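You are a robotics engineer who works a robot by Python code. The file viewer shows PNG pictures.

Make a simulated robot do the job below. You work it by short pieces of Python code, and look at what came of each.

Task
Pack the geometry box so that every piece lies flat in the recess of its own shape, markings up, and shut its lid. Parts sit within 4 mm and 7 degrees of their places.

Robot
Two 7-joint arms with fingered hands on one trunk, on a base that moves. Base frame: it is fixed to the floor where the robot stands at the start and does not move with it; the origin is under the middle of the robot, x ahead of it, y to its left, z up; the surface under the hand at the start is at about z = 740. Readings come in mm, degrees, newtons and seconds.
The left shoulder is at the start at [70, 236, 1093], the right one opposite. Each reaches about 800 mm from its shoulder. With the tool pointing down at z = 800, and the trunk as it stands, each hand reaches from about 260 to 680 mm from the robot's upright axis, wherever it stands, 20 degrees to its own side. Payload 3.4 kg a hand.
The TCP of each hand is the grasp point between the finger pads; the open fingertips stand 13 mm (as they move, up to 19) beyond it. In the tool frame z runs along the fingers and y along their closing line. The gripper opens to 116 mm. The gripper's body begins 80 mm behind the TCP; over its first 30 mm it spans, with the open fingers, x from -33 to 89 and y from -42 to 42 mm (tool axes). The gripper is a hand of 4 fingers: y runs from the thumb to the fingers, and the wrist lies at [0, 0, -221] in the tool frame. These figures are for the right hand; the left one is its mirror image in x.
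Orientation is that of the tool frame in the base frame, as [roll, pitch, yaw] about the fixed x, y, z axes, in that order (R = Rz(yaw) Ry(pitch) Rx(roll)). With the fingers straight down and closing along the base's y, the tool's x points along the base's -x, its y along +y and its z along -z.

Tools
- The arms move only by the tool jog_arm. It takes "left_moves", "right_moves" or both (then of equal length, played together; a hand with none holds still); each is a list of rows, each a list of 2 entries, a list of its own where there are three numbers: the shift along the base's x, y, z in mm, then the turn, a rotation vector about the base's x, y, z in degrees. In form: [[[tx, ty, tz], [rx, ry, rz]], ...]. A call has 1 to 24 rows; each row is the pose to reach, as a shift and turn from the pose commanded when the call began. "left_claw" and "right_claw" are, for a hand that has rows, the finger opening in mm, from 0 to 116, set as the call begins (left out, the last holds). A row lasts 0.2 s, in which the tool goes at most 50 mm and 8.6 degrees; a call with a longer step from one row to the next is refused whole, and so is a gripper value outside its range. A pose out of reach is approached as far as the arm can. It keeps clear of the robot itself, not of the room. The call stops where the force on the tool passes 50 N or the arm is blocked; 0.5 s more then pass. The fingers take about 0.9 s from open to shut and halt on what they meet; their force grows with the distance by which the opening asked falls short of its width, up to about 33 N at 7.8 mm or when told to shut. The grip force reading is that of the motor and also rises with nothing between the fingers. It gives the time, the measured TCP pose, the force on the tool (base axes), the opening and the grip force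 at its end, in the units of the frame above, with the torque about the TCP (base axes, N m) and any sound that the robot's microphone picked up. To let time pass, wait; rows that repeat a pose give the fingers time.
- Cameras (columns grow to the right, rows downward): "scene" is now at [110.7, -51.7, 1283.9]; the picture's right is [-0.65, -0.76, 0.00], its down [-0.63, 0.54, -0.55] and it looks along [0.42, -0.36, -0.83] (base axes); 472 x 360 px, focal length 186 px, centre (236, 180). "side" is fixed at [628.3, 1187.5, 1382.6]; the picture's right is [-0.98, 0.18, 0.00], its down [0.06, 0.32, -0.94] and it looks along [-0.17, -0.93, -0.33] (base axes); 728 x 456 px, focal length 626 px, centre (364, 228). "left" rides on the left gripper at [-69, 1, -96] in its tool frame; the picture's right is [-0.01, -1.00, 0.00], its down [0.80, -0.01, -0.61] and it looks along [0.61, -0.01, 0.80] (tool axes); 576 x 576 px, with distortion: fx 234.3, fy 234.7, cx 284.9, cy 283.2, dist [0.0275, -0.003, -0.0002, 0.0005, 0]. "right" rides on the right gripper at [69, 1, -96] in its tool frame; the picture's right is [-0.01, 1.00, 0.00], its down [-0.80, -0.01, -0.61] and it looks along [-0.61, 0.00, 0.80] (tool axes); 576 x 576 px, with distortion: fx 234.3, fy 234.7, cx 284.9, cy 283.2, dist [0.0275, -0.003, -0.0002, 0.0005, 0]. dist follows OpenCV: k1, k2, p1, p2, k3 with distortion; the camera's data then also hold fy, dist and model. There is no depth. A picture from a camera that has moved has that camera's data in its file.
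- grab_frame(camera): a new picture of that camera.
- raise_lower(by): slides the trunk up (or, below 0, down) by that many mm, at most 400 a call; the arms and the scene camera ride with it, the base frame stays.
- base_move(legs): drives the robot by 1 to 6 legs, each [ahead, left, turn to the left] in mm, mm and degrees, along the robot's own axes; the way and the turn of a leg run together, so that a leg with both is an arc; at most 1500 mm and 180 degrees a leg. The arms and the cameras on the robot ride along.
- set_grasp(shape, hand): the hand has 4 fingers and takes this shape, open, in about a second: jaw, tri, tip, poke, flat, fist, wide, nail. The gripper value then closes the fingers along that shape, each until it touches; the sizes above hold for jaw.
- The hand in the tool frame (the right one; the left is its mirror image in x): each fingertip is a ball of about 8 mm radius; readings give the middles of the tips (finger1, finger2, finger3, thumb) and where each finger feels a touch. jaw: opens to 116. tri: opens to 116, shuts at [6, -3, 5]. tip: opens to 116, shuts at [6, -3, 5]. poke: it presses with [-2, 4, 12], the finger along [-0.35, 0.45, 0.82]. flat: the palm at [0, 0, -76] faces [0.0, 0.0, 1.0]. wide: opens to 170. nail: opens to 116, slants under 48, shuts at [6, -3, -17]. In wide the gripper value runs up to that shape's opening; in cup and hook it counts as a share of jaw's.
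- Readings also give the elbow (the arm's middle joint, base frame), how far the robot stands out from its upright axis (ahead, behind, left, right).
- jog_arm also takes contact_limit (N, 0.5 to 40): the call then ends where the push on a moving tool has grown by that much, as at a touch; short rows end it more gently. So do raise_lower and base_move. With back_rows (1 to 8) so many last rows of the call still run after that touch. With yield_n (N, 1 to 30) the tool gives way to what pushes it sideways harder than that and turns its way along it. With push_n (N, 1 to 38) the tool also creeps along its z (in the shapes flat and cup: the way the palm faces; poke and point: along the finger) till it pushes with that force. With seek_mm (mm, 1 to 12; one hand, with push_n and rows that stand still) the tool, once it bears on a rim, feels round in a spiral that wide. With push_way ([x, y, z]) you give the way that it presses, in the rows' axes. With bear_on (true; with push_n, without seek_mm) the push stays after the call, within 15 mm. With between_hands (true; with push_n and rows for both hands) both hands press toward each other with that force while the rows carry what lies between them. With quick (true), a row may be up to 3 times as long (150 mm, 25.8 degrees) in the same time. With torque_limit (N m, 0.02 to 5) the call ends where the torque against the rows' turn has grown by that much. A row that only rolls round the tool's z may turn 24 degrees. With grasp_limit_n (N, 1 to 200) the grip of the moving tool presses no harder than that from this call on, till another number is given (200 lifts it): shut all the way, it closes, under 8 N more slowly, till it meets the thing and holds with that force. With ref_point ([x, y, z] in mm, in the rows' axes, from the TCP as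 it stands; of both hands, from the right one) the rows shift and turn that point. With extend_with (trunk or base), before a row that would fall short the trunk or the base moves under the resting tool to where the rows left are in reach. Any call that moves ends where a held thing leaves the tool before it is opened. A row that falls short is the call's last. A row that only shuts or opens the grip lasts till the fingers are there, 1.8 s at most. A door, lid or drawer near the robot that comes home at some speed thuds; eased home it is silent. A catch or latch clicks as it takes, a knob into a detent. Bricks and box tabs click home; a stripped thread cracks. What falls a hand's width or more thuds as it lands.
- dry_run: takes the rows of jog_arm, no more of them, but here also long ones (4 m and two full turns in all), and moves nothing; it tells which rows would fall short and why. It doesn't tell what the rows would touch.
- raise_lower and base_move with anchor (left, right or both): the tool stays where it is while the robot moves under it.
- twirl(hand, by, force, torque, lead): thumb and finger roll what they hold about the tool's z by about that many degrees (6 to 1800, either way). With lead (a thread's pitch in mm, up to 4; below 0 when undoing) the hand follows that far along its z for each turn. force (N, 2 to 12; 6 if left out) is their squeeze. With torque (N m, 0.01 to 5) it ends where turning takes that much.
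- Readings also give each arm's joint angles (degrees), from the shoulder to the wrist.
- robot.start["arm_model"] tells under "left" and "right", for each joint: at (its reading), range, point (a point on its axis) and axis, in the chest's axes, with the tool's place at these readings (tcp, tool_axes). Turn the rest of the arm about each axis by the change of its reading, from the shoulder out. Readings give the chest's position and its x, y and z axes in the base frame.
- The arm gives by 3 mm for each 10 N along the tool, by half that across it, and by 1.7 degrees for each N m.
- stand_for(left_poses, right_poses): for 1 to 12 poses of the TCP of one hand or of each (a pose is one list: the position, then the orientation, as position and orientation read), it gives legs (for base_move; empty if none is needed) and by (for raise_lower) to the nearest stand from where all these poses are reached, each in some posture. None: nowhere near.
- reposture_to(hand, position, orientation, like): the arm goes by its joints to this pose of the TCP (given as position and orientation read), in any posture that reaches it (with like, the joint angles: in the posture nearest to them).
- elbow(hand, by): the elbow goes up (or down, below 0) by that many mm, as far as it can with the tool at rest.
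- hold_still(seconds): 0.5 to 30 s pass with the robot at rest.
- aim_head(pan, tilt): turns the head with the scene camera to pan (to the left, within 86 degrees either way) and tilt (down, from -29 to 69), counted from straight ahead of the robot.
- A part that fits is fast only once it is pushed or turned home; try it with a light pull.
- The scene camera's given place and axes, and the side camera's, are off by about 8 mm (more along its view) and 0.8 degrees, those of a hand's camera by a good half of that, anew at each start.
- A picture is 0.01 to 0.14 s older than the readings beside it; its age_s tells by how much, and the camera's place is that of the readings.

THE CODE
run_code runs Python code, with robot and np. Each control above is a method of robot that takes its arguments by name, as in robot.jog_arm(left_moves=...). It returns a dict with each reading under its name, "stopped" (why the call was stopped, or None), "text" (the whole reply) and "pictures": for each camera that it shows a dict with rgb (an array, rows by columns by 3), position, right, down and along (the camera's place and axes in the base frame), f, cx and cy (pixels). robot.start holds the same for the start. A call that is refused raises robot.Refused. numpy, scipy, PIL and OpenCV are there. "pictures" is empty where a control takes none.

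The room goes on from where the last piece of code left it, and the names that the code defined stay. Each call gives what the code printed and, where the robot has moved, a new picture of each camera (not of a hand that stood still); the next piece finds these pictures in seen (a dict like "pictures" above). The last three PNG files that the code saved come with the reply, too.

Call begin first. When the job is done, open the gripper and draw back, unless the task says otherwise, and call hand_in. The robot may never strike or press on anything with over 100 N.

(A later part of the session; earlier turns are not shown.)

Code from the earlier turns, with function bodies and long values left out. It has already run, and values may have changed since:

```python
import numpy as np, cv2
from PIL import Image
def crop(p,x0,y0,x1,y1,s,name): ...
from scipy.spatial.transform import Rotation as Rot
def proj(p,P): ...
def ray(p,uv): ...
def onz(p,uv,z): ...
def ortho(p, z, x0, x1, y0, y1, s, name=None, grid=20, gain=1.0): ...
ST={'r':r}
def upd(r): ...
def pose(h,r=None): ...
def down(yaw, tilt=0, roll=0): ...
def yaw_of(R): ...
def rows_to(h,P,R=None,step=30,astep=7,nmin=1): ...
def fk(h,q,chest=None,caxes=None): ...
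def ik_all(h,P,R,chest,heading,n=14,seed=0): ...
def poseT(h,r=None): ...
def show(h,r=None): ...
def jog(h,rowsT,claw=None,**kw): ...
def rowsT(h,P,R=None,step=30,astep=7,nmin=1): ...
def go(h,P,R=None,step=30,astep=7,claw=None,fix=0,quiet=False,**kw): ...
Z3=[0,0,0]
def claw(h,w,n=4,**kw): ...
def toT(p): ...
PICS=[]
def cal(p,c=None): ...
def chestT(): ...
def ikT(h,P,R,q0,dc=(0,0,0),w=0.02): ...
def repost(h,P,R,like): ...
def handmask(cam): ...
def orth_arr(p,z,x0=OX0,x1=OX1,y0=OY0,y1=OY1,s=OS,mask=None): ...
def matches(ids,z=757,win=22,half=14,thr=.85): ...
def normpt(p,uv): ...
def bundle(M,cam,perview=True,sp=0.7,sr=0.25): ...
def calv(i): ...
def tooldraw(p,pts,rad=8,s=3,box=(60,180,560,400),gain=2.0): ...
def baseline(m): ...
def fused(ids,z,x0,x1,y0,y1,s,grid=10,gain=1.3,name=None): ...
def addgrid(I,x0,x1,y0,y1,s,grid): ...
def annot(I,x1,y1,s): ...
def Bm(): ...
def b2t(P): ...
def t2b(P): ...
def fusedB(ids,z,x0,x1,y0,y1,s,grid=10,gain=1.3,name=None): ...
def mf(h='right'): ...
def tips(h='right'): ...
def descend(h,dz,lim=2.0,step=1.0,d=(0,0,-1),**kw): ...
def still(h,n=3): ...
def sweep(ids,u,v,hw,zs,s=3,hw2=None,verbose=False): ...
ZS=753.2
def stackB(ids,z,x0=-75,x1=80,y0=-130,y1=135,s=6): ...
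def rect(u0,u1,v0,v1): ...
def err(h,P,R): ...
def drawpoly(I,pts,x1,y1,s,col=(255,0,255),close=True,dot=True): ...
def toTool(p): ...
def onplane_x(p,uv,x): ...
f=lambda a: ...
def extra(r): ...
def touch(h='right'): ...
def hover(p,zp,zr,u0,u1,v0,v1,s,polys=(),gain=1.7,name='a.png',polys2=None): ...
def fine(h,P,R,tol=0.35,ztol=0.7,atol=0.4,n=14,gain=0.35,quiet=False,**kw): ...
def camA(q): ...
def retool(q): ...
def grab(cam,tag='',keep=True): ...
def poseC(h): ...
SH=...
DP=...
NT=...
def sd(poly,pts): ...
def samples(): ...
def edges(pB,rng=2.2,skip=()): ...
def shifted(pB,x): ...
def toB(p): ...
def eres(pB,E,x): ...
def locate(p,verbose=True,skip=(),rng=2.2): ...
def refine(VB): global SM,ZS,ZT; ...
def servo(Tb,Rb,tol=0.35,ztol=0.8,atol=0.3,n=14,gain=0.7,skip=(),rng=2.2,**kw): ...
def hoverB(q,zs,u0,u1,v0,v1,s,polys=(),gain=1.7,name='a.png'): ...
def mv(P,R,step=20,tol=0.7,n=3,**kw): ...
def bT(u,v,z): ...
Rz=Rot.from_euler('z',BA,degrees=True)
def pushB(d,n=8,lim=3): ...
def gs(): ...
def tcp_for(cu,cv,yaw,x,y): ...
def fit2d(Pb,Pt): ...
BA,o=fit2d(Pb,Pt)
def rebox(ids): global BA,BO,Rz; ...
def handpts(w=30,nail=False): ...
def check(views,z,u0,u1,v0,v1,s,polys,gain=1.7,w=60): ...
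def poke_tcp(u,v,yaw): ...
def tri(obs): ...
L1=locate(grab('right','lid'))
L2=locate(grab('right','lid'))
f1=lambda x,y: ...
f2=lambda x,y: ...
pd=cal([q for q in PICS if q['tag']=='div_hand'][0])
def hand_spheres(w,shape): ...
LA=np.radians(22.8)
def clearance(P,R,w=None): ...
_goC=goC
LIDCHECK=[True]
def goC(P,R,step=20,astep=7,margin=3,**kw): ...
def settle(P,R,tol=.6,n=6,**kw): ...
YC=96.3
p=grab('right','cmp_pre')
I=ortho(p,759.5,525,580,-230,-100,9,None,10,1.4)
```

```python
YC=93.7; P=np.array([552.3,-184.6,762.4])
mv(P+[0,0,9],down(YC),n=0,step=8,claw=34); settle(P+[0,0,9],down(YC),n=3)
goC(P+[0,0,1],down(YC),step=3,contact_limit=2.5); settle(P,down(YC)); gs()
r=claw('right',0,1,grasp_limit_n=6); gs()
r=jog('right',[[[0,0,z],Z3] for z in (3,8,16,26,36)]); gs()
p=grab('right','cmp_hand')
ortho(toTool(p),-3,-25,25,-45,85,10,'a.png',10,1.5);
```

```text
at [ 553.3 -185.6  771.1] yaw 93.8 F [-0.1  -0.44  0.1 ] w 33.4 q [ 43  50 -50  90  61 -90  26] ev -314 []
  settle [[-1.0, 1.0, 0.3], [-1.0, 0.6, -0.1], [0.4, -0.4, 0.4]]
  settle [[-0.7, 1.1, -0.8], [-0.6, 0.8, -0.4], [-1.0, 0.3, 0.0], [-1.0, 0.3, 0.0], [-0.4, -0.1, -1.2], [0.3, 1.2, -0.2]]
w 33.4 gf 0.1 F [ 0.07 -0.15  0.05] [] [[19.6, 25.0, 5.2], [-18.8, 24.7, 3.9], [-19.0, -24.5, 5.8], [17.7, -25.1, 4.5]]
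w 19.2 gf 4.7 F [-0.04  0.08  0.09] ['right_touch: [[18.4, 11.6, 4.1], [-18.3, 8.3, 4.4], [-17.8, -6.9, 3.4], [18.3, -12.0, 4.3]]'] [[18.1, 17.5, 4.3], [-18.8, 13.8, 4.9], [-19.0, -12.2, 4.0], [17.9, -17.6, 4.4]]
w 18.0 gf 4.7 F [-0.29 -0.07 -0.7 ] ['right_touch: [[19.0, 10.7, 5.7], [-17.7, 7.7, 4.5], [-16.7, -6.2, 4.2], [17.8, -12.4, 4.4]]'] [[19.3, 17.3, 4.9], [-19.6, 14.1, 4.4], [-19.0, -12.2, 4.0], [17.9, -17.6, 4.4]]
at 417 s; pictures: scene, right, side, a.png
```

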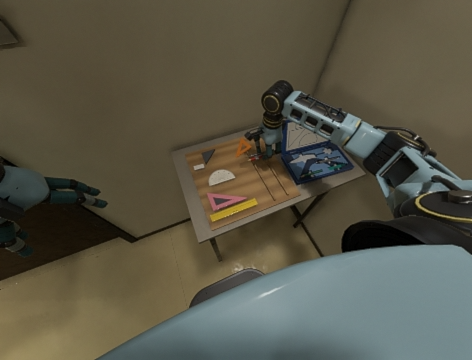

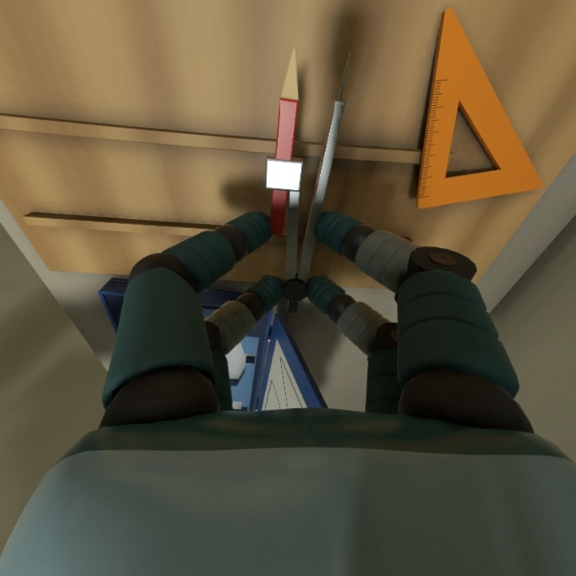

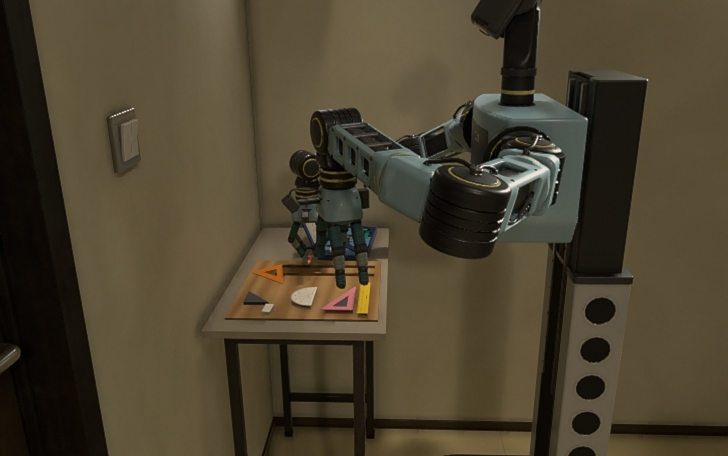

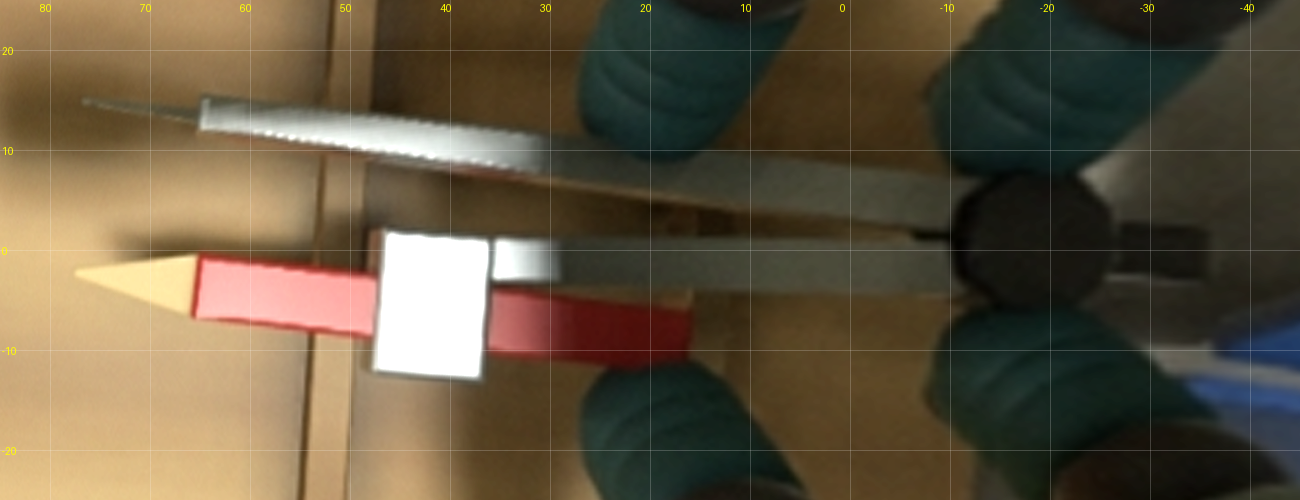

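```python
Rb=Rot.from_euler('y',-6,degrees=True)*down(274.45)
def tcp3(X,Rb,xt): return np.array(X,float)-Rb.apply(xt)
Tb=tcp3((32.7,85.2,766.2),Rb,(-18.8,1.0,5)); print(Tb,clearance(b2t(Tb),Rz*Rb,26))
mv((470,-150,830),down(120),n=0)
mv((450,-170,830),down(195),n=0)
mv((450,-220,830),down(268),n=0)
mv(b2t(Tb+[-12,0,45]),Rz*Rb,n=0,step=15); gs()
mv(b2t(Tb+[0,0,8]),Rz*Rb,n=0,step=10)
q=servo(Tb+[0,0,6],Rb,tol=.6,ztol=1.5,n=4); gs()
hoverB(q,[q['tcp'][2]-3,ZS],12,62,-20,112,9.5,[DP['compass']],gain=1.7)
```

```text
[ 34.61956566  66.53426315 771.42929588] (np.float64(6.495426268899472), np.float64(129.3678526989985), np.float64(189.24895303933295))
at [ 467.8 -149.2  830. ] yaw 119.9 F [-0.05  0.19  0.  ] w 17.7 q [ 40  62 -49 118  69 -95  17] ev -351 ['right_touch: [[18.7, 11.0, 4.6], [-18.3, 8.9, 4.8], [-17.7, -5.5, 4.4], [17.7, -11.7, 3.8]]']
at [ 451.6 -170.1  831. ] yaw -165.0 F [0.05 0.22 0.  ] w 17.7 q [ 41  69 -52 121  72 -91 -59] ev -368 ['right_touch: [[19.2, 11.3, 5.2], [-16.5, 8.8, 5.5], [-16.6, -6.6, 3.4], [18.4, -12.3, 3.5]]']
at [ 449.8 -218.8  831. ] yaw -92.0 F [-0.25 -0.26  0.3 ] w 17.7 q [  41   78  -53  118   77  -84 -140] ev -382 ['right_touch: [[18.4, 11.0, 5.4], [-17.6, 8.9, 5.7], [-17.2, -5.7, 4.0], [18.2, -13.4, 3.1]]']
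at [ 489.3 -309.7  813.8] yaw -90.9 F [ 0.23 -0.97  0.  ] w 17.7 q [  38   83  -52  105   78  -72 -157] ev -392 ['right_touch: [[19.0, 11.7, 4.6], [-17.0, 8.7, 5.5], [-16.4, -6.4, 3.6], [17.8, -11.7, 4.7]]']
w 17.7 gf 5.7 F [ 0.23 -0.97  0.  ] ['right_touch: [[19.0, 11.7, 4.6], [-17.0, 8.7, 5.5], [-16.4, -6.4, 3.6], [17.8, -11.7, 4.7]]'] [[19.3, 17.3, 4.9], [-19.2, 13.0, 4.3], [-19.0, -12.2, 4.0], [18.9, -17.9, 3.3]]
at [ 501.  -309.   779.6] yaw -90.8 F [-0.79  0.74 -1.1 ] w 17.7 q [  36   78  -54  100   74  -70 -158] ev -384 ['right_touch: [[19.2, 10.6, 4.8], [-17.2, 8.8, 4.9], [-16.9, -6.2, 3.5], [17.4, -12.0, 3.7]]']
  servo 3 [[1.2, 0.5, -2.9, 0.2], [0.2, 1.0, -2.0, 0.2], [-0.0, 0.2, -0.8, 0.2]] shift [ 0.37 -0.09  0.56 -0.18]
w 17.7 gf 5.9 F [-0.38  0.18 -0.6 ] ['right_touch: [[19.0, 10.8, 5.1], [-16.7, 9.3, 3.2], [-16.8, -5.7, 3.0], [18.3, -11.7, 4.4]]'] [[19.3, 17.3, 4.9], [-19.2, 13.0, 4.3], [-19.0, -12.2, 4.0], [18.9, -17.9, 3.3]]
at 428 s; pictures: scene, right, side, a.png
```

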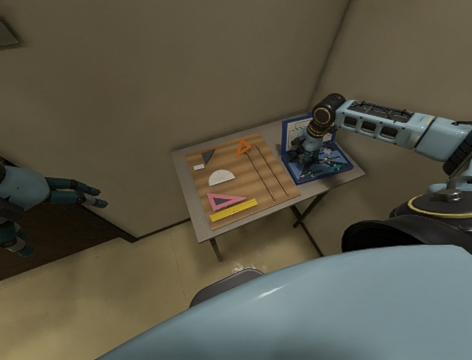

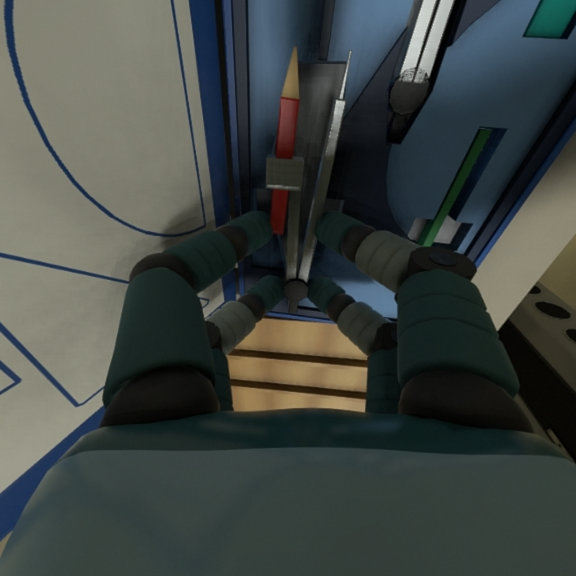

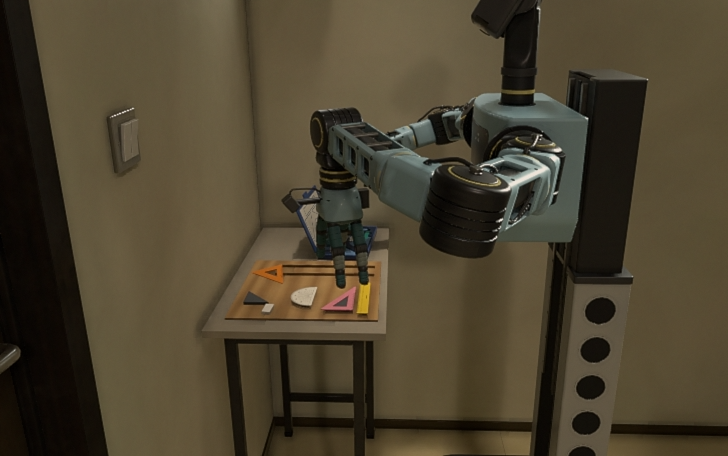

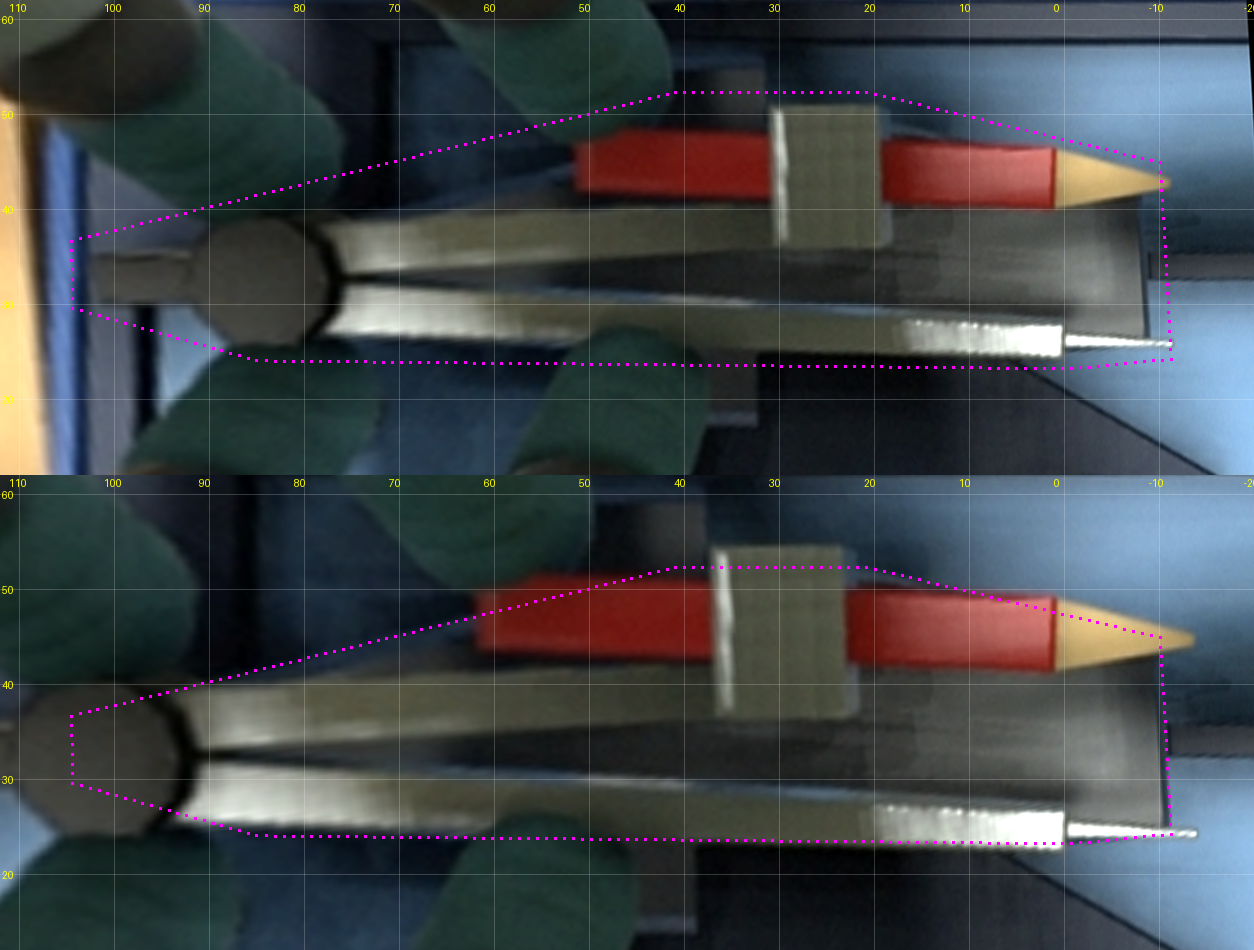

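```python
Tb2=Tb+[0.1,2.0,0]
jog('right',[[Rz.apply([0,1,-3]),Z3],[Rz.apply([0,2,-5.5]),Z3]]+[[Rz.apply([0,2,-5.5]),Z3]],None)
q=servo(Tb2,Rb,tol=.35,ztol=.7,atol=.3,n=14,gain=.55); gs()
hoverB(q,[q['tcp'][2]-3],12,62,-20,112,9.5,[DP['compass']],gain=1.7)
```

```text
servo 4 [[0.0, -1.2, -0.6, 0.2], [-0.8, -1.0, 0.1, -0.3], [-0.5, -0.0, 0.1, -0.3], [0.3, -0.2, -0.3, 0.2]] shift [-0.98 -2.48  0.6  -0.13]
w 17.0 gf 6.3 F [ 0.07  0.09 -0.18] ['right_touch: [[18.7, 10.9, 4.5], [-16.6, 8.0, 5.5], [-18.0, -5.8, 5.1], [18.3, -11.9, 3.9]]'] [[19.3, 17.3, 4.9], [-19.8, 14.1, 5.5], [-19.1, -11.9, 4.7], [18.9, -17.9, 3.3]]
at 432 s; pictures: scene, right, side, a.png
```

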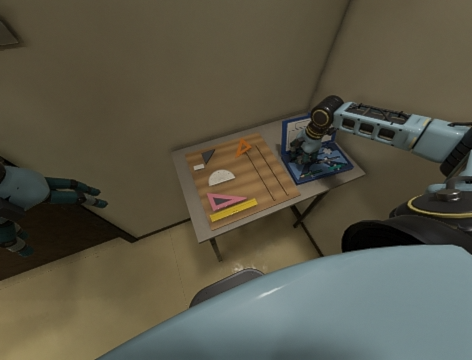

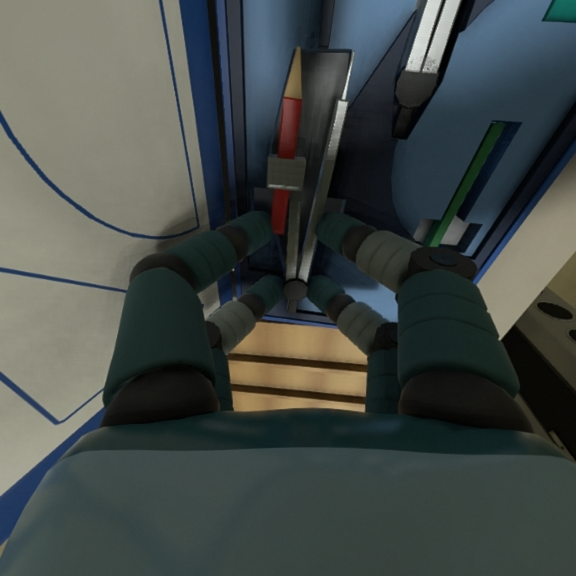

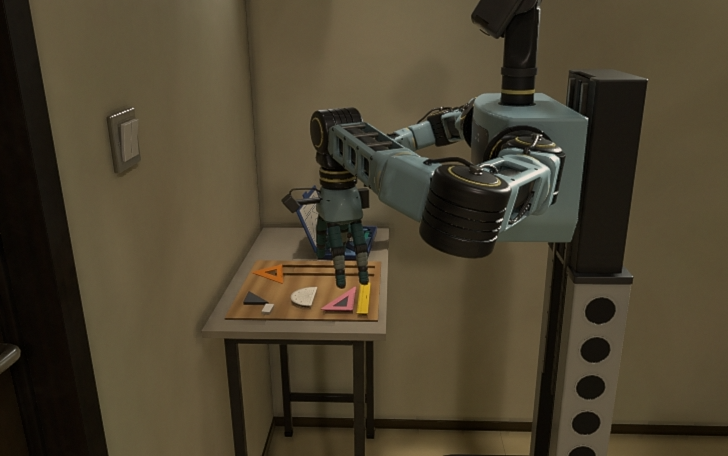

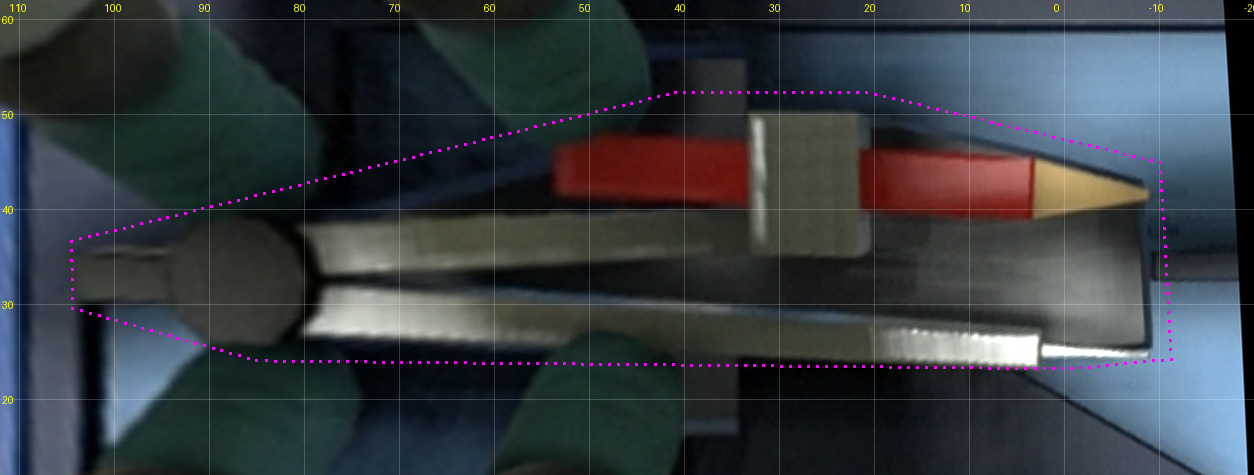

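```python
for i in range(len(PICS)-7,len(PICS)):
    qq=locate(cal(PICS[i])); print(qq['tcp'].round(1),round(yaw_of(qq['R']),2))
hoverB(q,[ZS],-50,65,-30,112,7,list(DP.values())+NT+list(SH.values()),gain=1.7)
```

```text
locate n 212 shift [-1.35 -0.97  0.73 -0.18] mad 0.11
[ 33.4  66.1 780.3] -85.74
  locate n 203 shift [-1.04 -1.81 -0.21 -0.12] mad 0.10
[ 34.4  65.5 779.4] -85.78
  locate n 193 shift [ 0.37 -0.09  0.56 -0.18] mad 0.09
[ 34.6  66.3 778.3] -85.76
  locate n 187 shift [-1.14 -1.31 -0.44 -0.21] mad 0.09
[ 34.7  69.8 772. ] -85.81
  locate n 186 shift [-1.9  -0.38  0.84 -0.18] mad 0.07
[ 35.6  69.6 771.3] -85.32
  locate n 190 shift [-0.86 -1.21 -0.39 -0.14] mad 0.10
[ 35.2  68.6 771.3] -85.3
  locate n 190 shift [-0.98 -2.48  0.6  -0.13] mad 0.08
[ 34.4  68.7 771.8] -85.74
at 432 s; pictures: a.png
```

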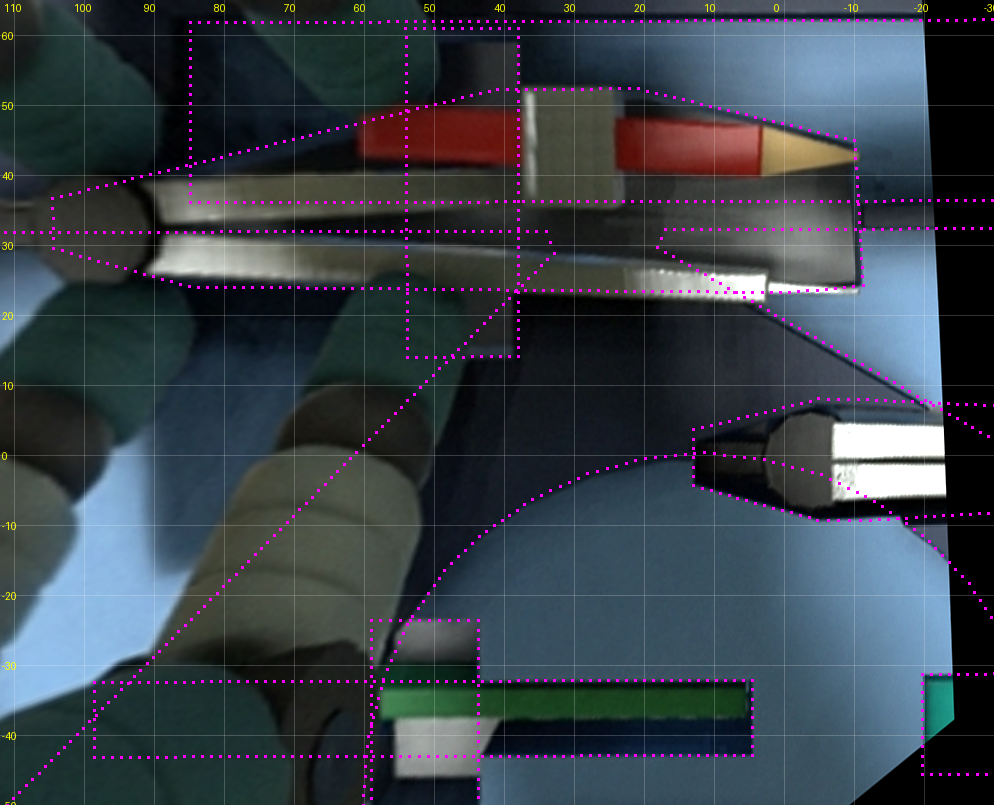

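```python
Rb=Rot.from_euler('y',-6,degrees=True)*down(274.85)
q=servo((34.8,68.35,771.5),Rb,tol=.35,ztol=.8,atol=.22,n=14,gain=.55); gs()
hoverB(q,[q['tcp'][2]-3],12,62,-20,112,9.5,[DP['compass']],gain=1.7,name='b.png')
d=np.array([34.8,68.35])-q['tcp'][:2]
if abs(d).max()<.5 and abs(yaw_of(q['R'])+85.15)<.35:
    r=claw('right',27,4); gs()
    r=jog('right',[[Rz.apply([-z*.25,0,z]),Z3] for z in (8,20,35,50)],None)
    check([((15,75,825),268),((5,20,825),250)],752.7,12,62,-20,112,9.5,[DP['compass']],w=50)
```

```text
servo 14 [[0.1, 0.5, 0.6, 0.1], [0.4, -0.5, 0.1, 0.1], [0.4, -0.4, 0.1, 0.1], [0.4, -0.4, 0.2, 0.1], [-0.4, -0.2, -0.0, 0.1]] shift [-0.96 -0.39 -0.15 -0.19]
w 17.2 gf 6.3 F [ 0.01  0.   -0.32] ['right_touch: [[19.3, 10.6, 4.4], [-16.3, 9.0, 5.1], [-18.2, -5.8, 4.7], [17.8, -11.9, 3.7]]'] [[19.3, 17.3, 4.9], [-19.1, 14.8, 5.0], [-18.8, -11.6, 4.5], [18.9, -17.9, 3.3]]
w 27.5 gf 0.1 F [-0.08  0.15 -0.18] [] [[19.4, 21.7, 5.0], [-18.9, 21.7, 5.3], [-19.5, -21.1, 4.8], [19.2, -21.8, 4.8]]
at [ 482.7 -300.2  826.6] yaw -97.0 F [ 0.07 -0.29  0.1 ] w 49.5 q [  40   79  -50  103   80  -82 -151] ev -385 []
  locate n 396 shift [-0.93  0.29 -1.13 -0.02] mad 0.12
at [ 466.7 -353.2  824.5] yaw -115.5 F [0.25 0.26 0.  ] w 49.5 q [  37   86  -50   99   84  -78 -141] ev -394 []
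  locate n 488 shift [-1.21  0.7  -0.18  0.04] mad 0.13
at 453 s; pictures: scene, right, side, b.png, a.png
```

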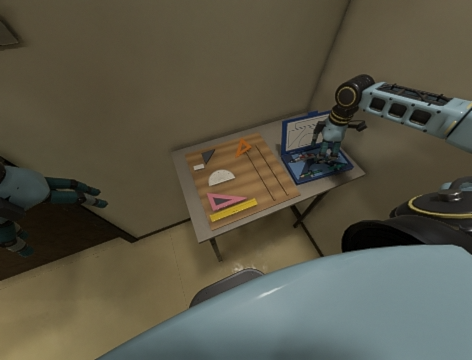

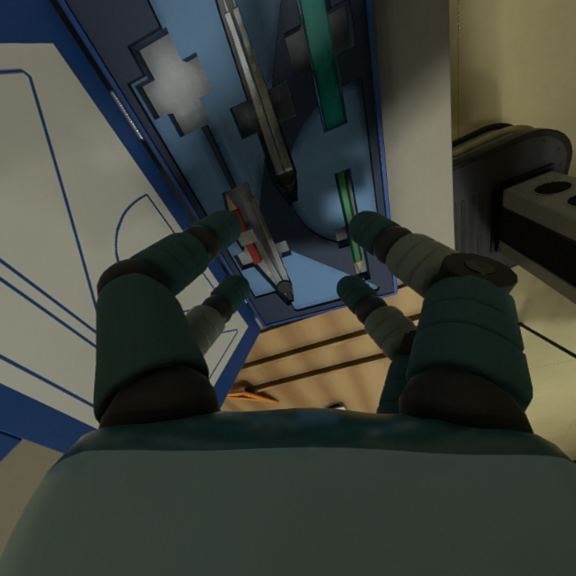

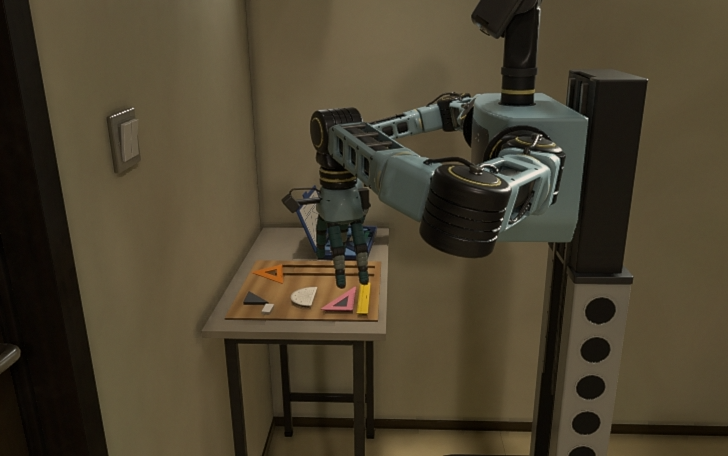

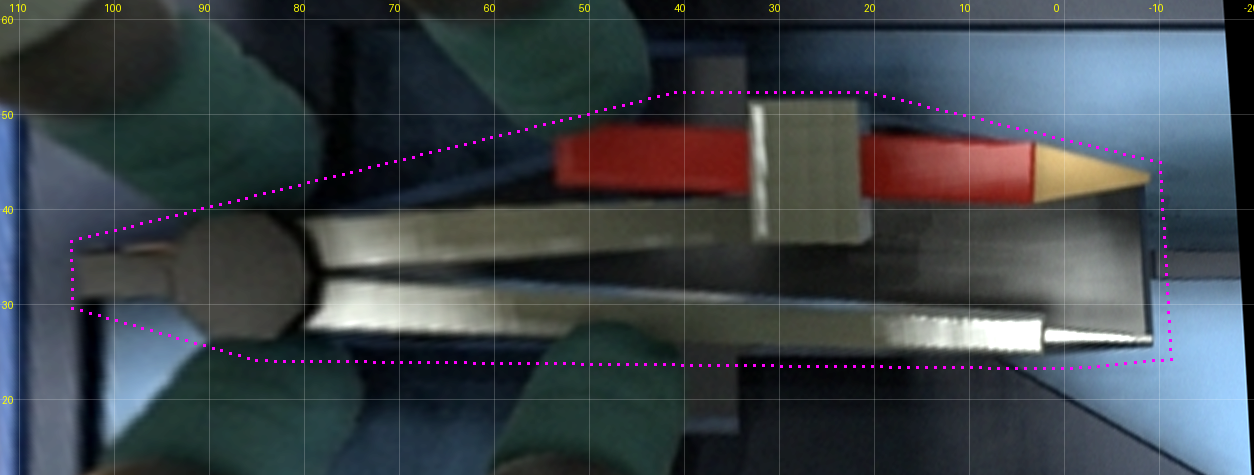

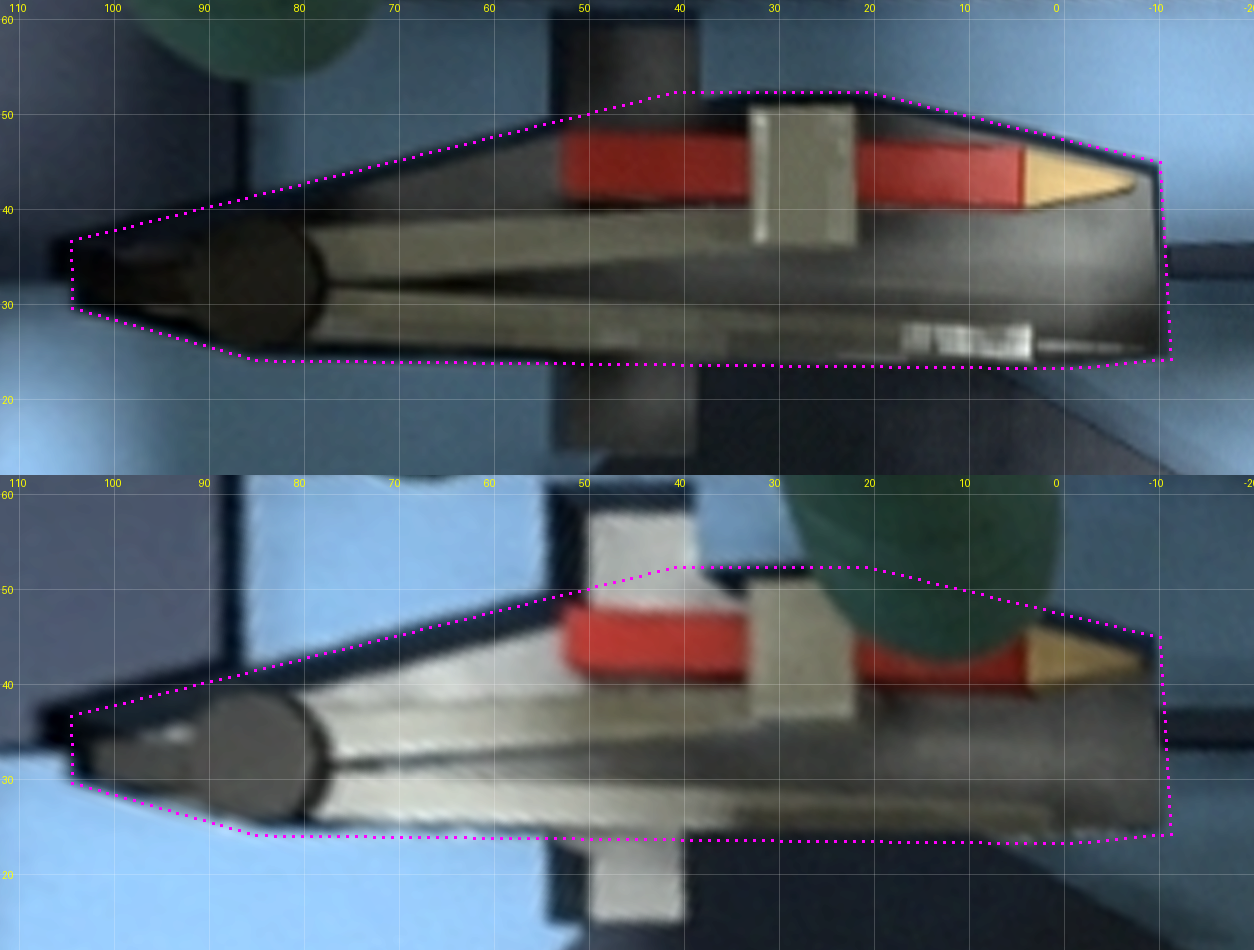

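```python
mv((440,-260,850),down(240),n=0,claw=34)
mv((480,-100,850),down(150),n=0)
mv((600,40,820),down(90),n=0); p0=grab('right','er')
mv((616,77,785),down(86.5),n=1); p=grab('right','er')
out=[np.array(ortho(x,752.3,595,640,25,100,10,None,10,1.2)) for x in (p0,p)]
Image.fromarray(np.hstack(out)).save('a.png')
```

```text
at [ 440.3 -257.   848. ] yaw -119.8 F [-0.46  0.2   0.7 ] w 33.8 q [  38   86  -48  119   82  -82 -118] ev -391 []
at [ 481.1 -102.7  850.3] yaw 150.0 F [-0.12  0.49 -0.7 ] w 33.8 q [  48   53  -54  116   69 -101   -7] ev -323 []
at [599.   39.9 820.5] yaw 89.8 F [-0.21  0.46  0.5 ] w 33.8 q [  58   13  -56   71   51 -100   45] ev -157 []
at [616.7  76.1 784.6] yaw 86.3 F [ 0.06 -0.24 -0.14] w 33.8 q [ 59   3 -58  55  48 -93  46] ev -111 []
at 464 s; pictures: scene, right, side, a.png
```

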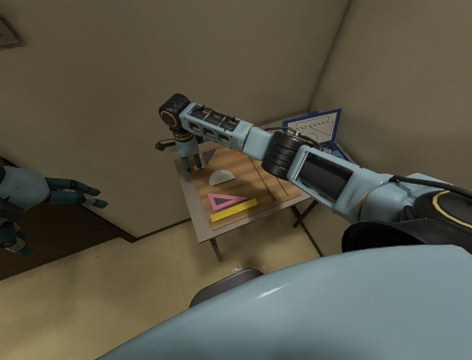

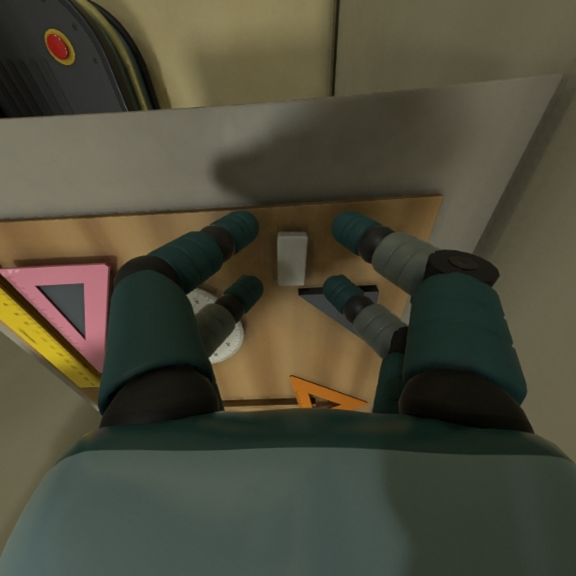

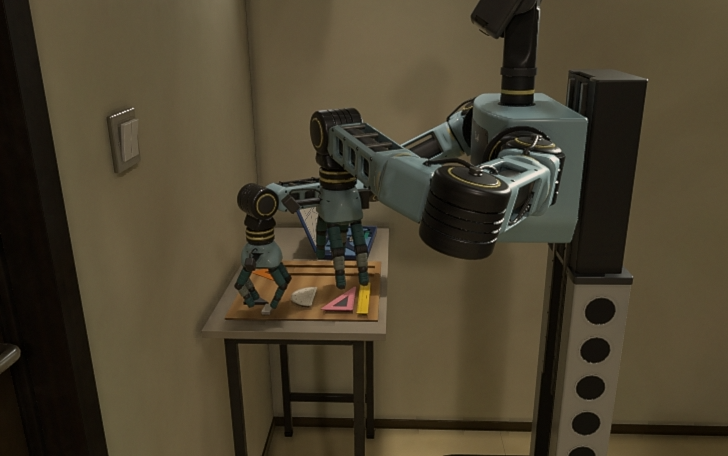

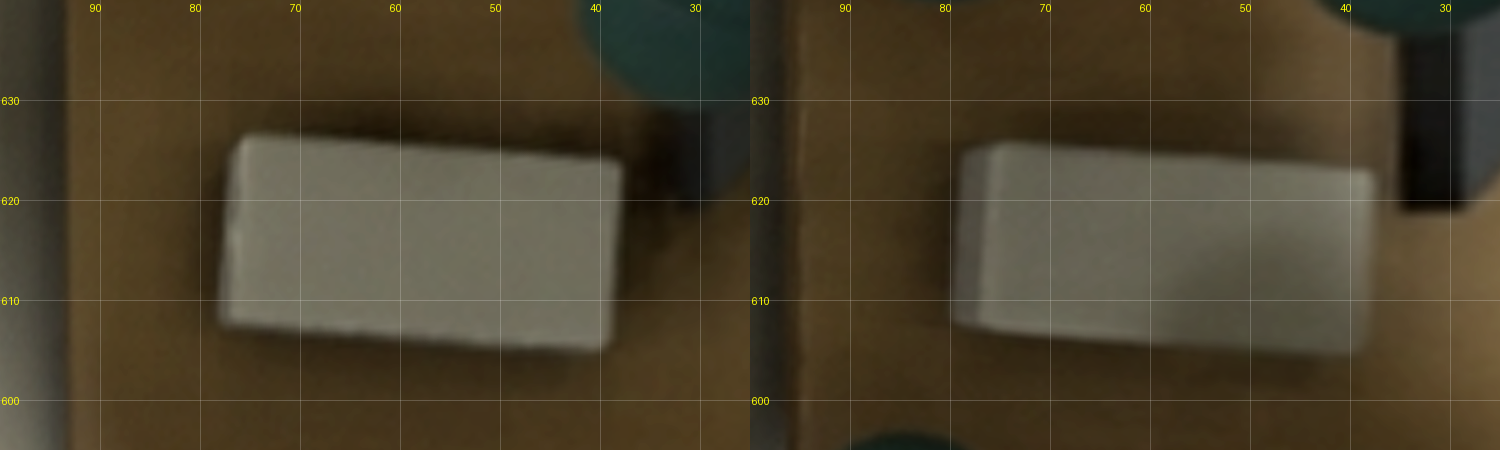

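```python
P=np.array([616.9,76.3,763]); mv(P,down(86),n=0,step=8,claw=28); settle(P,down(86),tol=.8,n=3)
r=jog('right',[[Z3,Z3]]*5,None,push_n=3); gs(); print(poseC('right')[0].round(1))
r=jog('right',[[Z3,Z3]],0,push_n=3,grasp_limit_n=3); gs()
r=jog('right',[[[0,0,z],Z3] for z in (3,6)]); gs()
ims=[]
for k in range(3):
    p=grab('right','er_hand'); ims.append(np.array(ortho(toTool(p),-7,-17,17,-48,5,10,None,10,1.6))); print(ST['r']['time'])
    if k<2: r=still('right',8); gs()
Image.fromarray(np.hstack(ims)).save('a.png')
```

```text
at [616.  77. 762.] yaw 85.8 F [-0.7  -0.07 -0.2 ] w 26.6 q [ 58   2 -58  52  47 -90  45] ev -104 []
  settle [[0.9, -0.7, 1.0], [0.7, -0.2, -0.7]]
w 27.6 gf 0.0 F [0.05 0.07 0.58] ['right_touch: [-, [-21.5, 23.5, 14.3], -, [13.7, -23.4, 14.6]]'] [[18.8, 21.9, 4.6], [-19.0, 22.0, 5.5], [-18.9, -22.5, 4.5], [19.0, -22.0, 4.4]]
[614.9  76.2 760.2]
w 9.4 gf 0.1 F [0.68 0.16 4.9 ] ['right_touch: [-, [-20.2, 16.5, 12.2], [-19.2, -13.6, 9.1], -]'] [[18.4, 12.7, 3.8], [-19.4, 15.3, 5.0], [-19.1, -16.5, 5.1], [19.3, -12.0, 5.1]]
w 2.9 gf 3.0 F [ 0.44 -0.1  -0.2 ] ['right_touch: [-, [-19.3, 9.0, 5.5], [-19.6, -10.4, 6.1], -]'] [[19.5, 8.2, 4.6], [-18.9, 14.7, 3.9], [-19.0, -16.8, 3.8], [18.8, -5.3, 5.2]]
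469.1
w 2.7 gf 2.9 F [-0.11  0.16  0.12] ['right_touch: [-, [-19.5, 9.5, 5.3], [-19.2, -10.2, 6.4], -]'] [[19.5, 8.2, 4.6], [-18.9, 14.7, 3.9], [-19.0, -16.8, 3.8], [18.8, -5.3, 5.2]]
470.8
w 2.7 gf 2.9 F [ 0.13  0.04 -0.17] ['right_touch: [-, [-18.8, 9.2, 5.6], [-19.0, -11.2, 6.1], -]'] [[19.5, 8.2, 4.6], [-18.9, 14.7, 3.9], [-19.0, -16.8, 3.8], [18.8, -5.3, 5.2]]
472.5
at 473 s; pictures: scene, right, side, a.png
```

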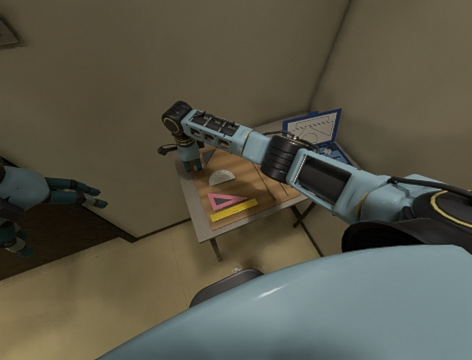

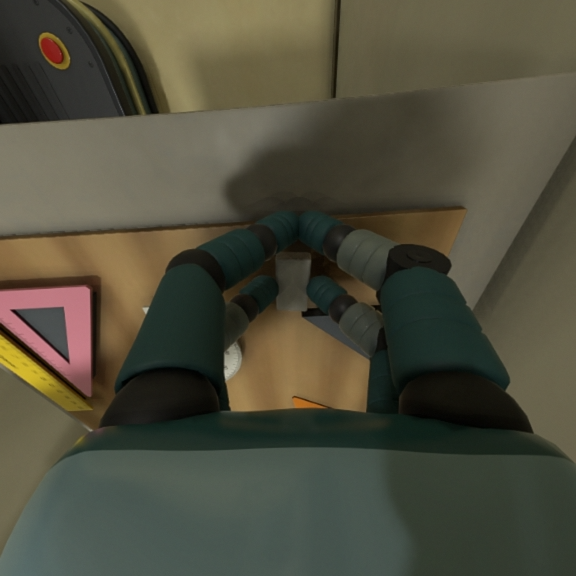

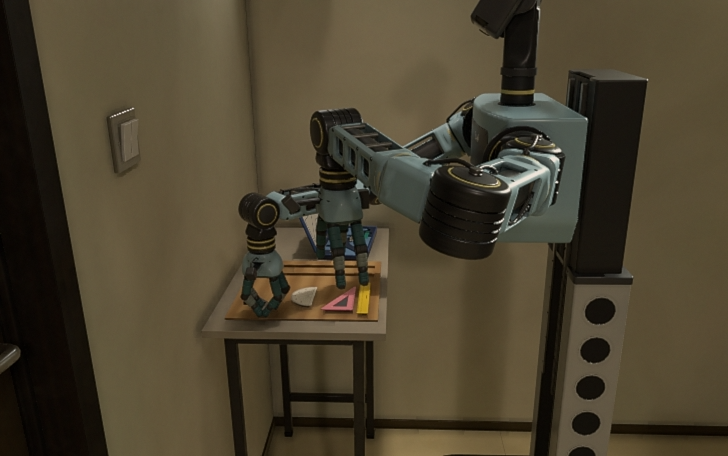

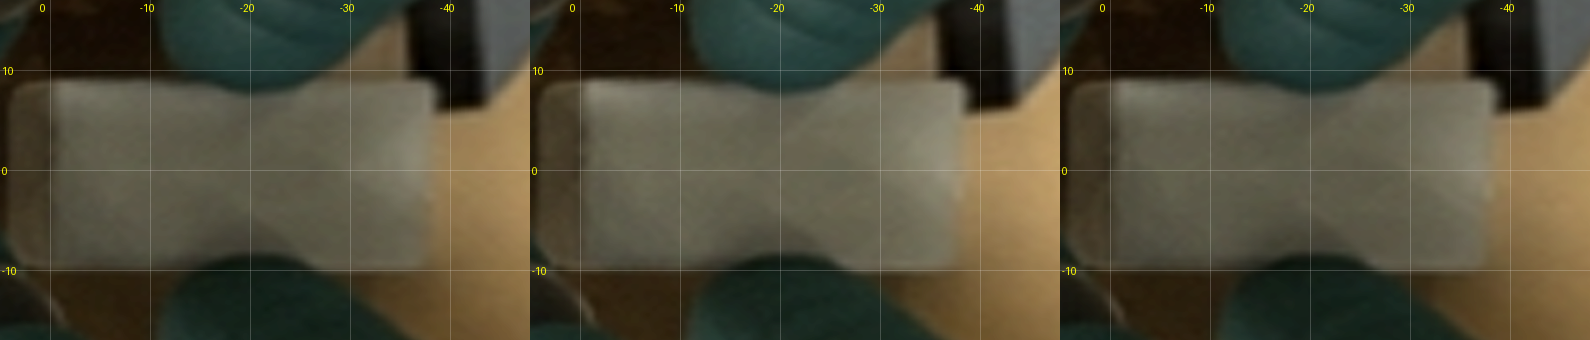

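```python
Rb=Rot.from_euler('y',-9,degrees=True)*down(90.4)
Tb=tcp3((41.3,-68.2,763.8),Rb,(-18.9,-0.55,9.5)); print(Tb,clearance(b2t(Tb),Rz*Rb,26))
jog('right',[[[0,0,z],Z3] for z in (10,25,40)])
mv((470,-170,825),down(85),n=0,step=35)
mv(b2t(Tb+[-25,0,45]),Rz*Rb,n=0,step=30); gs()
mv(b2t(Tb+[0,0,2]),Rz*Rb,n=0,step=10)
q=servo(Tb,Rb,tol=.4,ztol=.9,atol=.7,n=8,gain=.55); gs()
hoverB(q,[q['tcp'][2]-6,ZS],20,65,-100,-20,10,[DP['eraser']],gain=1.7)
```

```text
[ 40.22676658 -49.29662089 773.24843522] (np.float64(4.907861372553757), np.float64(49.71457573442444), np.float64(195.3154879203487))
at [ 470.  -175.6  826.4] yaw 85.3 F [-0.15 -0.24 -0.4 ] w 2.5 q [ 29  61 -36 116  66 -97  46] ev -352 ['right_touch: [-, [-19.2, 8.7, 3.8], [-18.7, -10.3, 6.0], -]']
at [ 467.9 -420.8  817. ] yaw 84.7 F [ 1.12  0.47 -0.2 ] w 2.1 q [ 10  96 -34  94  93 -57   8] ev -394 ['right_touch: [-, [-19.0, 9.7, 5.8], [-18.9, -10.5, 7.1], -]']
w 2.1 gf 2.5 F [ 1.12  0.47 -0.2 ] ['right_touch: [-, [-19.0, 9.7, 5.8], [-18.9, -10.5, 7.1], -]'] [[19.5, 8.2, 4.6], [-18.9, 14.7, 3.9], [-19.0, -16.8, 3.8], [18.8, -5.3, 5.2]]
at [ 497.8 -426.4  774.3] yaw 85.1 F [-0.73 -0.38  2.1 ] w 1.0 q [ 16  79 -30  83  80 -65   4] ev -387 ['right_touch: [-, -, [-17.1, -7.3, 9.0], -]']
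  servo 8 [[-0.1, -0.7, -0.4, 0.0], [-0.1, -0.7, -0.4, 0.0], [0.2, 0.6, -0.6, 0.0], [1.0, 0.4, 0.1, -0.0], [-0.2, 0.1, 0.2, 0.0]] shift [-0.68  0.38  0.17 -0.04]
w 0.6 gf 3.7 F [ 0.05  0.36 -0.04] [] [[19.5, 8.2, 4.6], [-19.0, 9.4, 3.3], [-17.9, -9.8, 3.0], [18.8, -5.3, 5.2]]
at 486 s; pictures: scene, right, side, a.png
```

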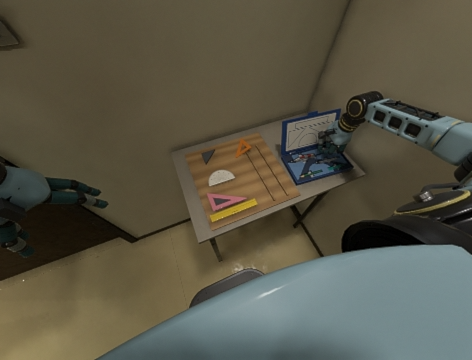

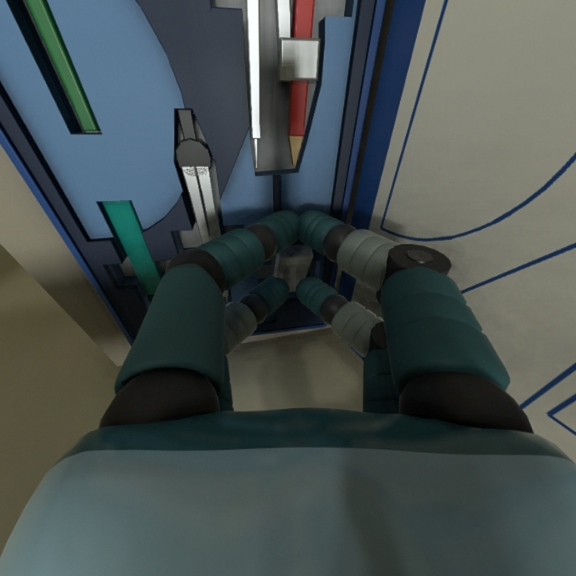

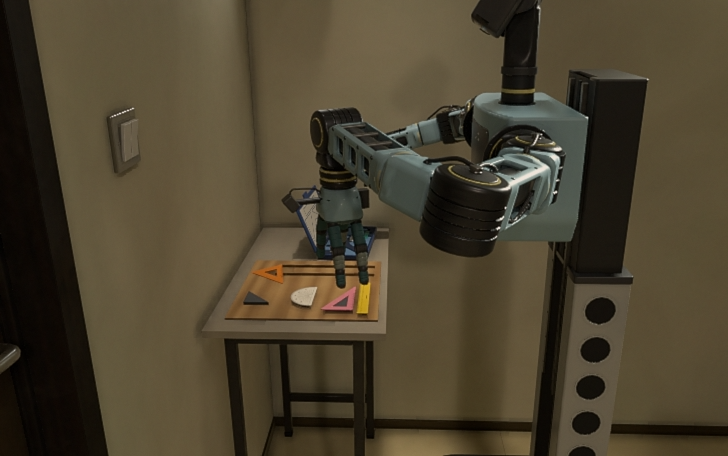

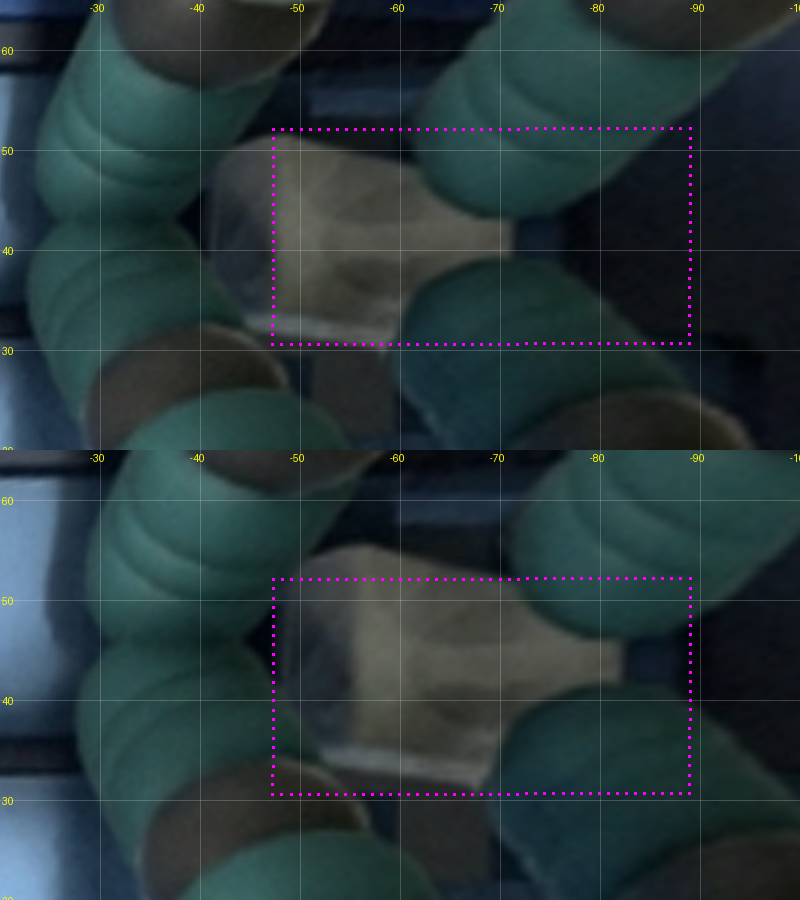

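```python
r=jog('right',[[Rz.apply([-z*.3,0,z]),Z3] for z in (8,20,35,50)],None)
mv(bT(15,-75,822),down(90+BA),n=0,claw=50); q1=locate(grab('right','after'))
mv(bT(15,-30,815),down(90+BA),n=0); q2=locate(grab('right','after'))
mv(bT(30,-55,830),down(170+BA),n=0); q3=locate(grab('right','after'))
out=[]
for qq in (q1,q2,q3):
    I=ortho(qq,753,15,70,-100,-35,8,None,10,1.5); drawpoly(I,DP['eraser'],70,-35,8); out.append(np.array(I)); print(qq['position'].round(1))
Image.fromarray(np.hstack(out)).save('a.png')
```

```text
at [ 468.4 -449.8  822.7] yaw 84.8 F [ 0.51  0.43 -0.6 ] w 50.4 q [ 18  82 -26  80  84 -80   0] ev -393 []
  locate n 398 shift [-0.89  0.9   0.23 -0.01] mad 0.12
at [ 472.1 -402.8  814. ] yaw 84.8 F [1.02 0.04 0.1 ] w 50.7 q [ 17  82 -27  89  82 -79   8] ev -389 []
  locate n 487 shift [-1.18 -0.69  0.45  0.  ] mad 0.15
at [ 485.4 -429.9  829. ] yaw 164.7 F [-0.36  0.22 -1.  ] w 50.7 q [ 25  77 -28  80  79 -86 -78] ev -384 []
  locate n 535 shift [-0.87  0.11  0.91 -0.03] mad 0.11
[  9.   -9.2 921.7]
[  7.9  36.7 912.9]
[-35.3 -48.1 929.7]
at 492 s; pictures: scene, right, side, a.png
```

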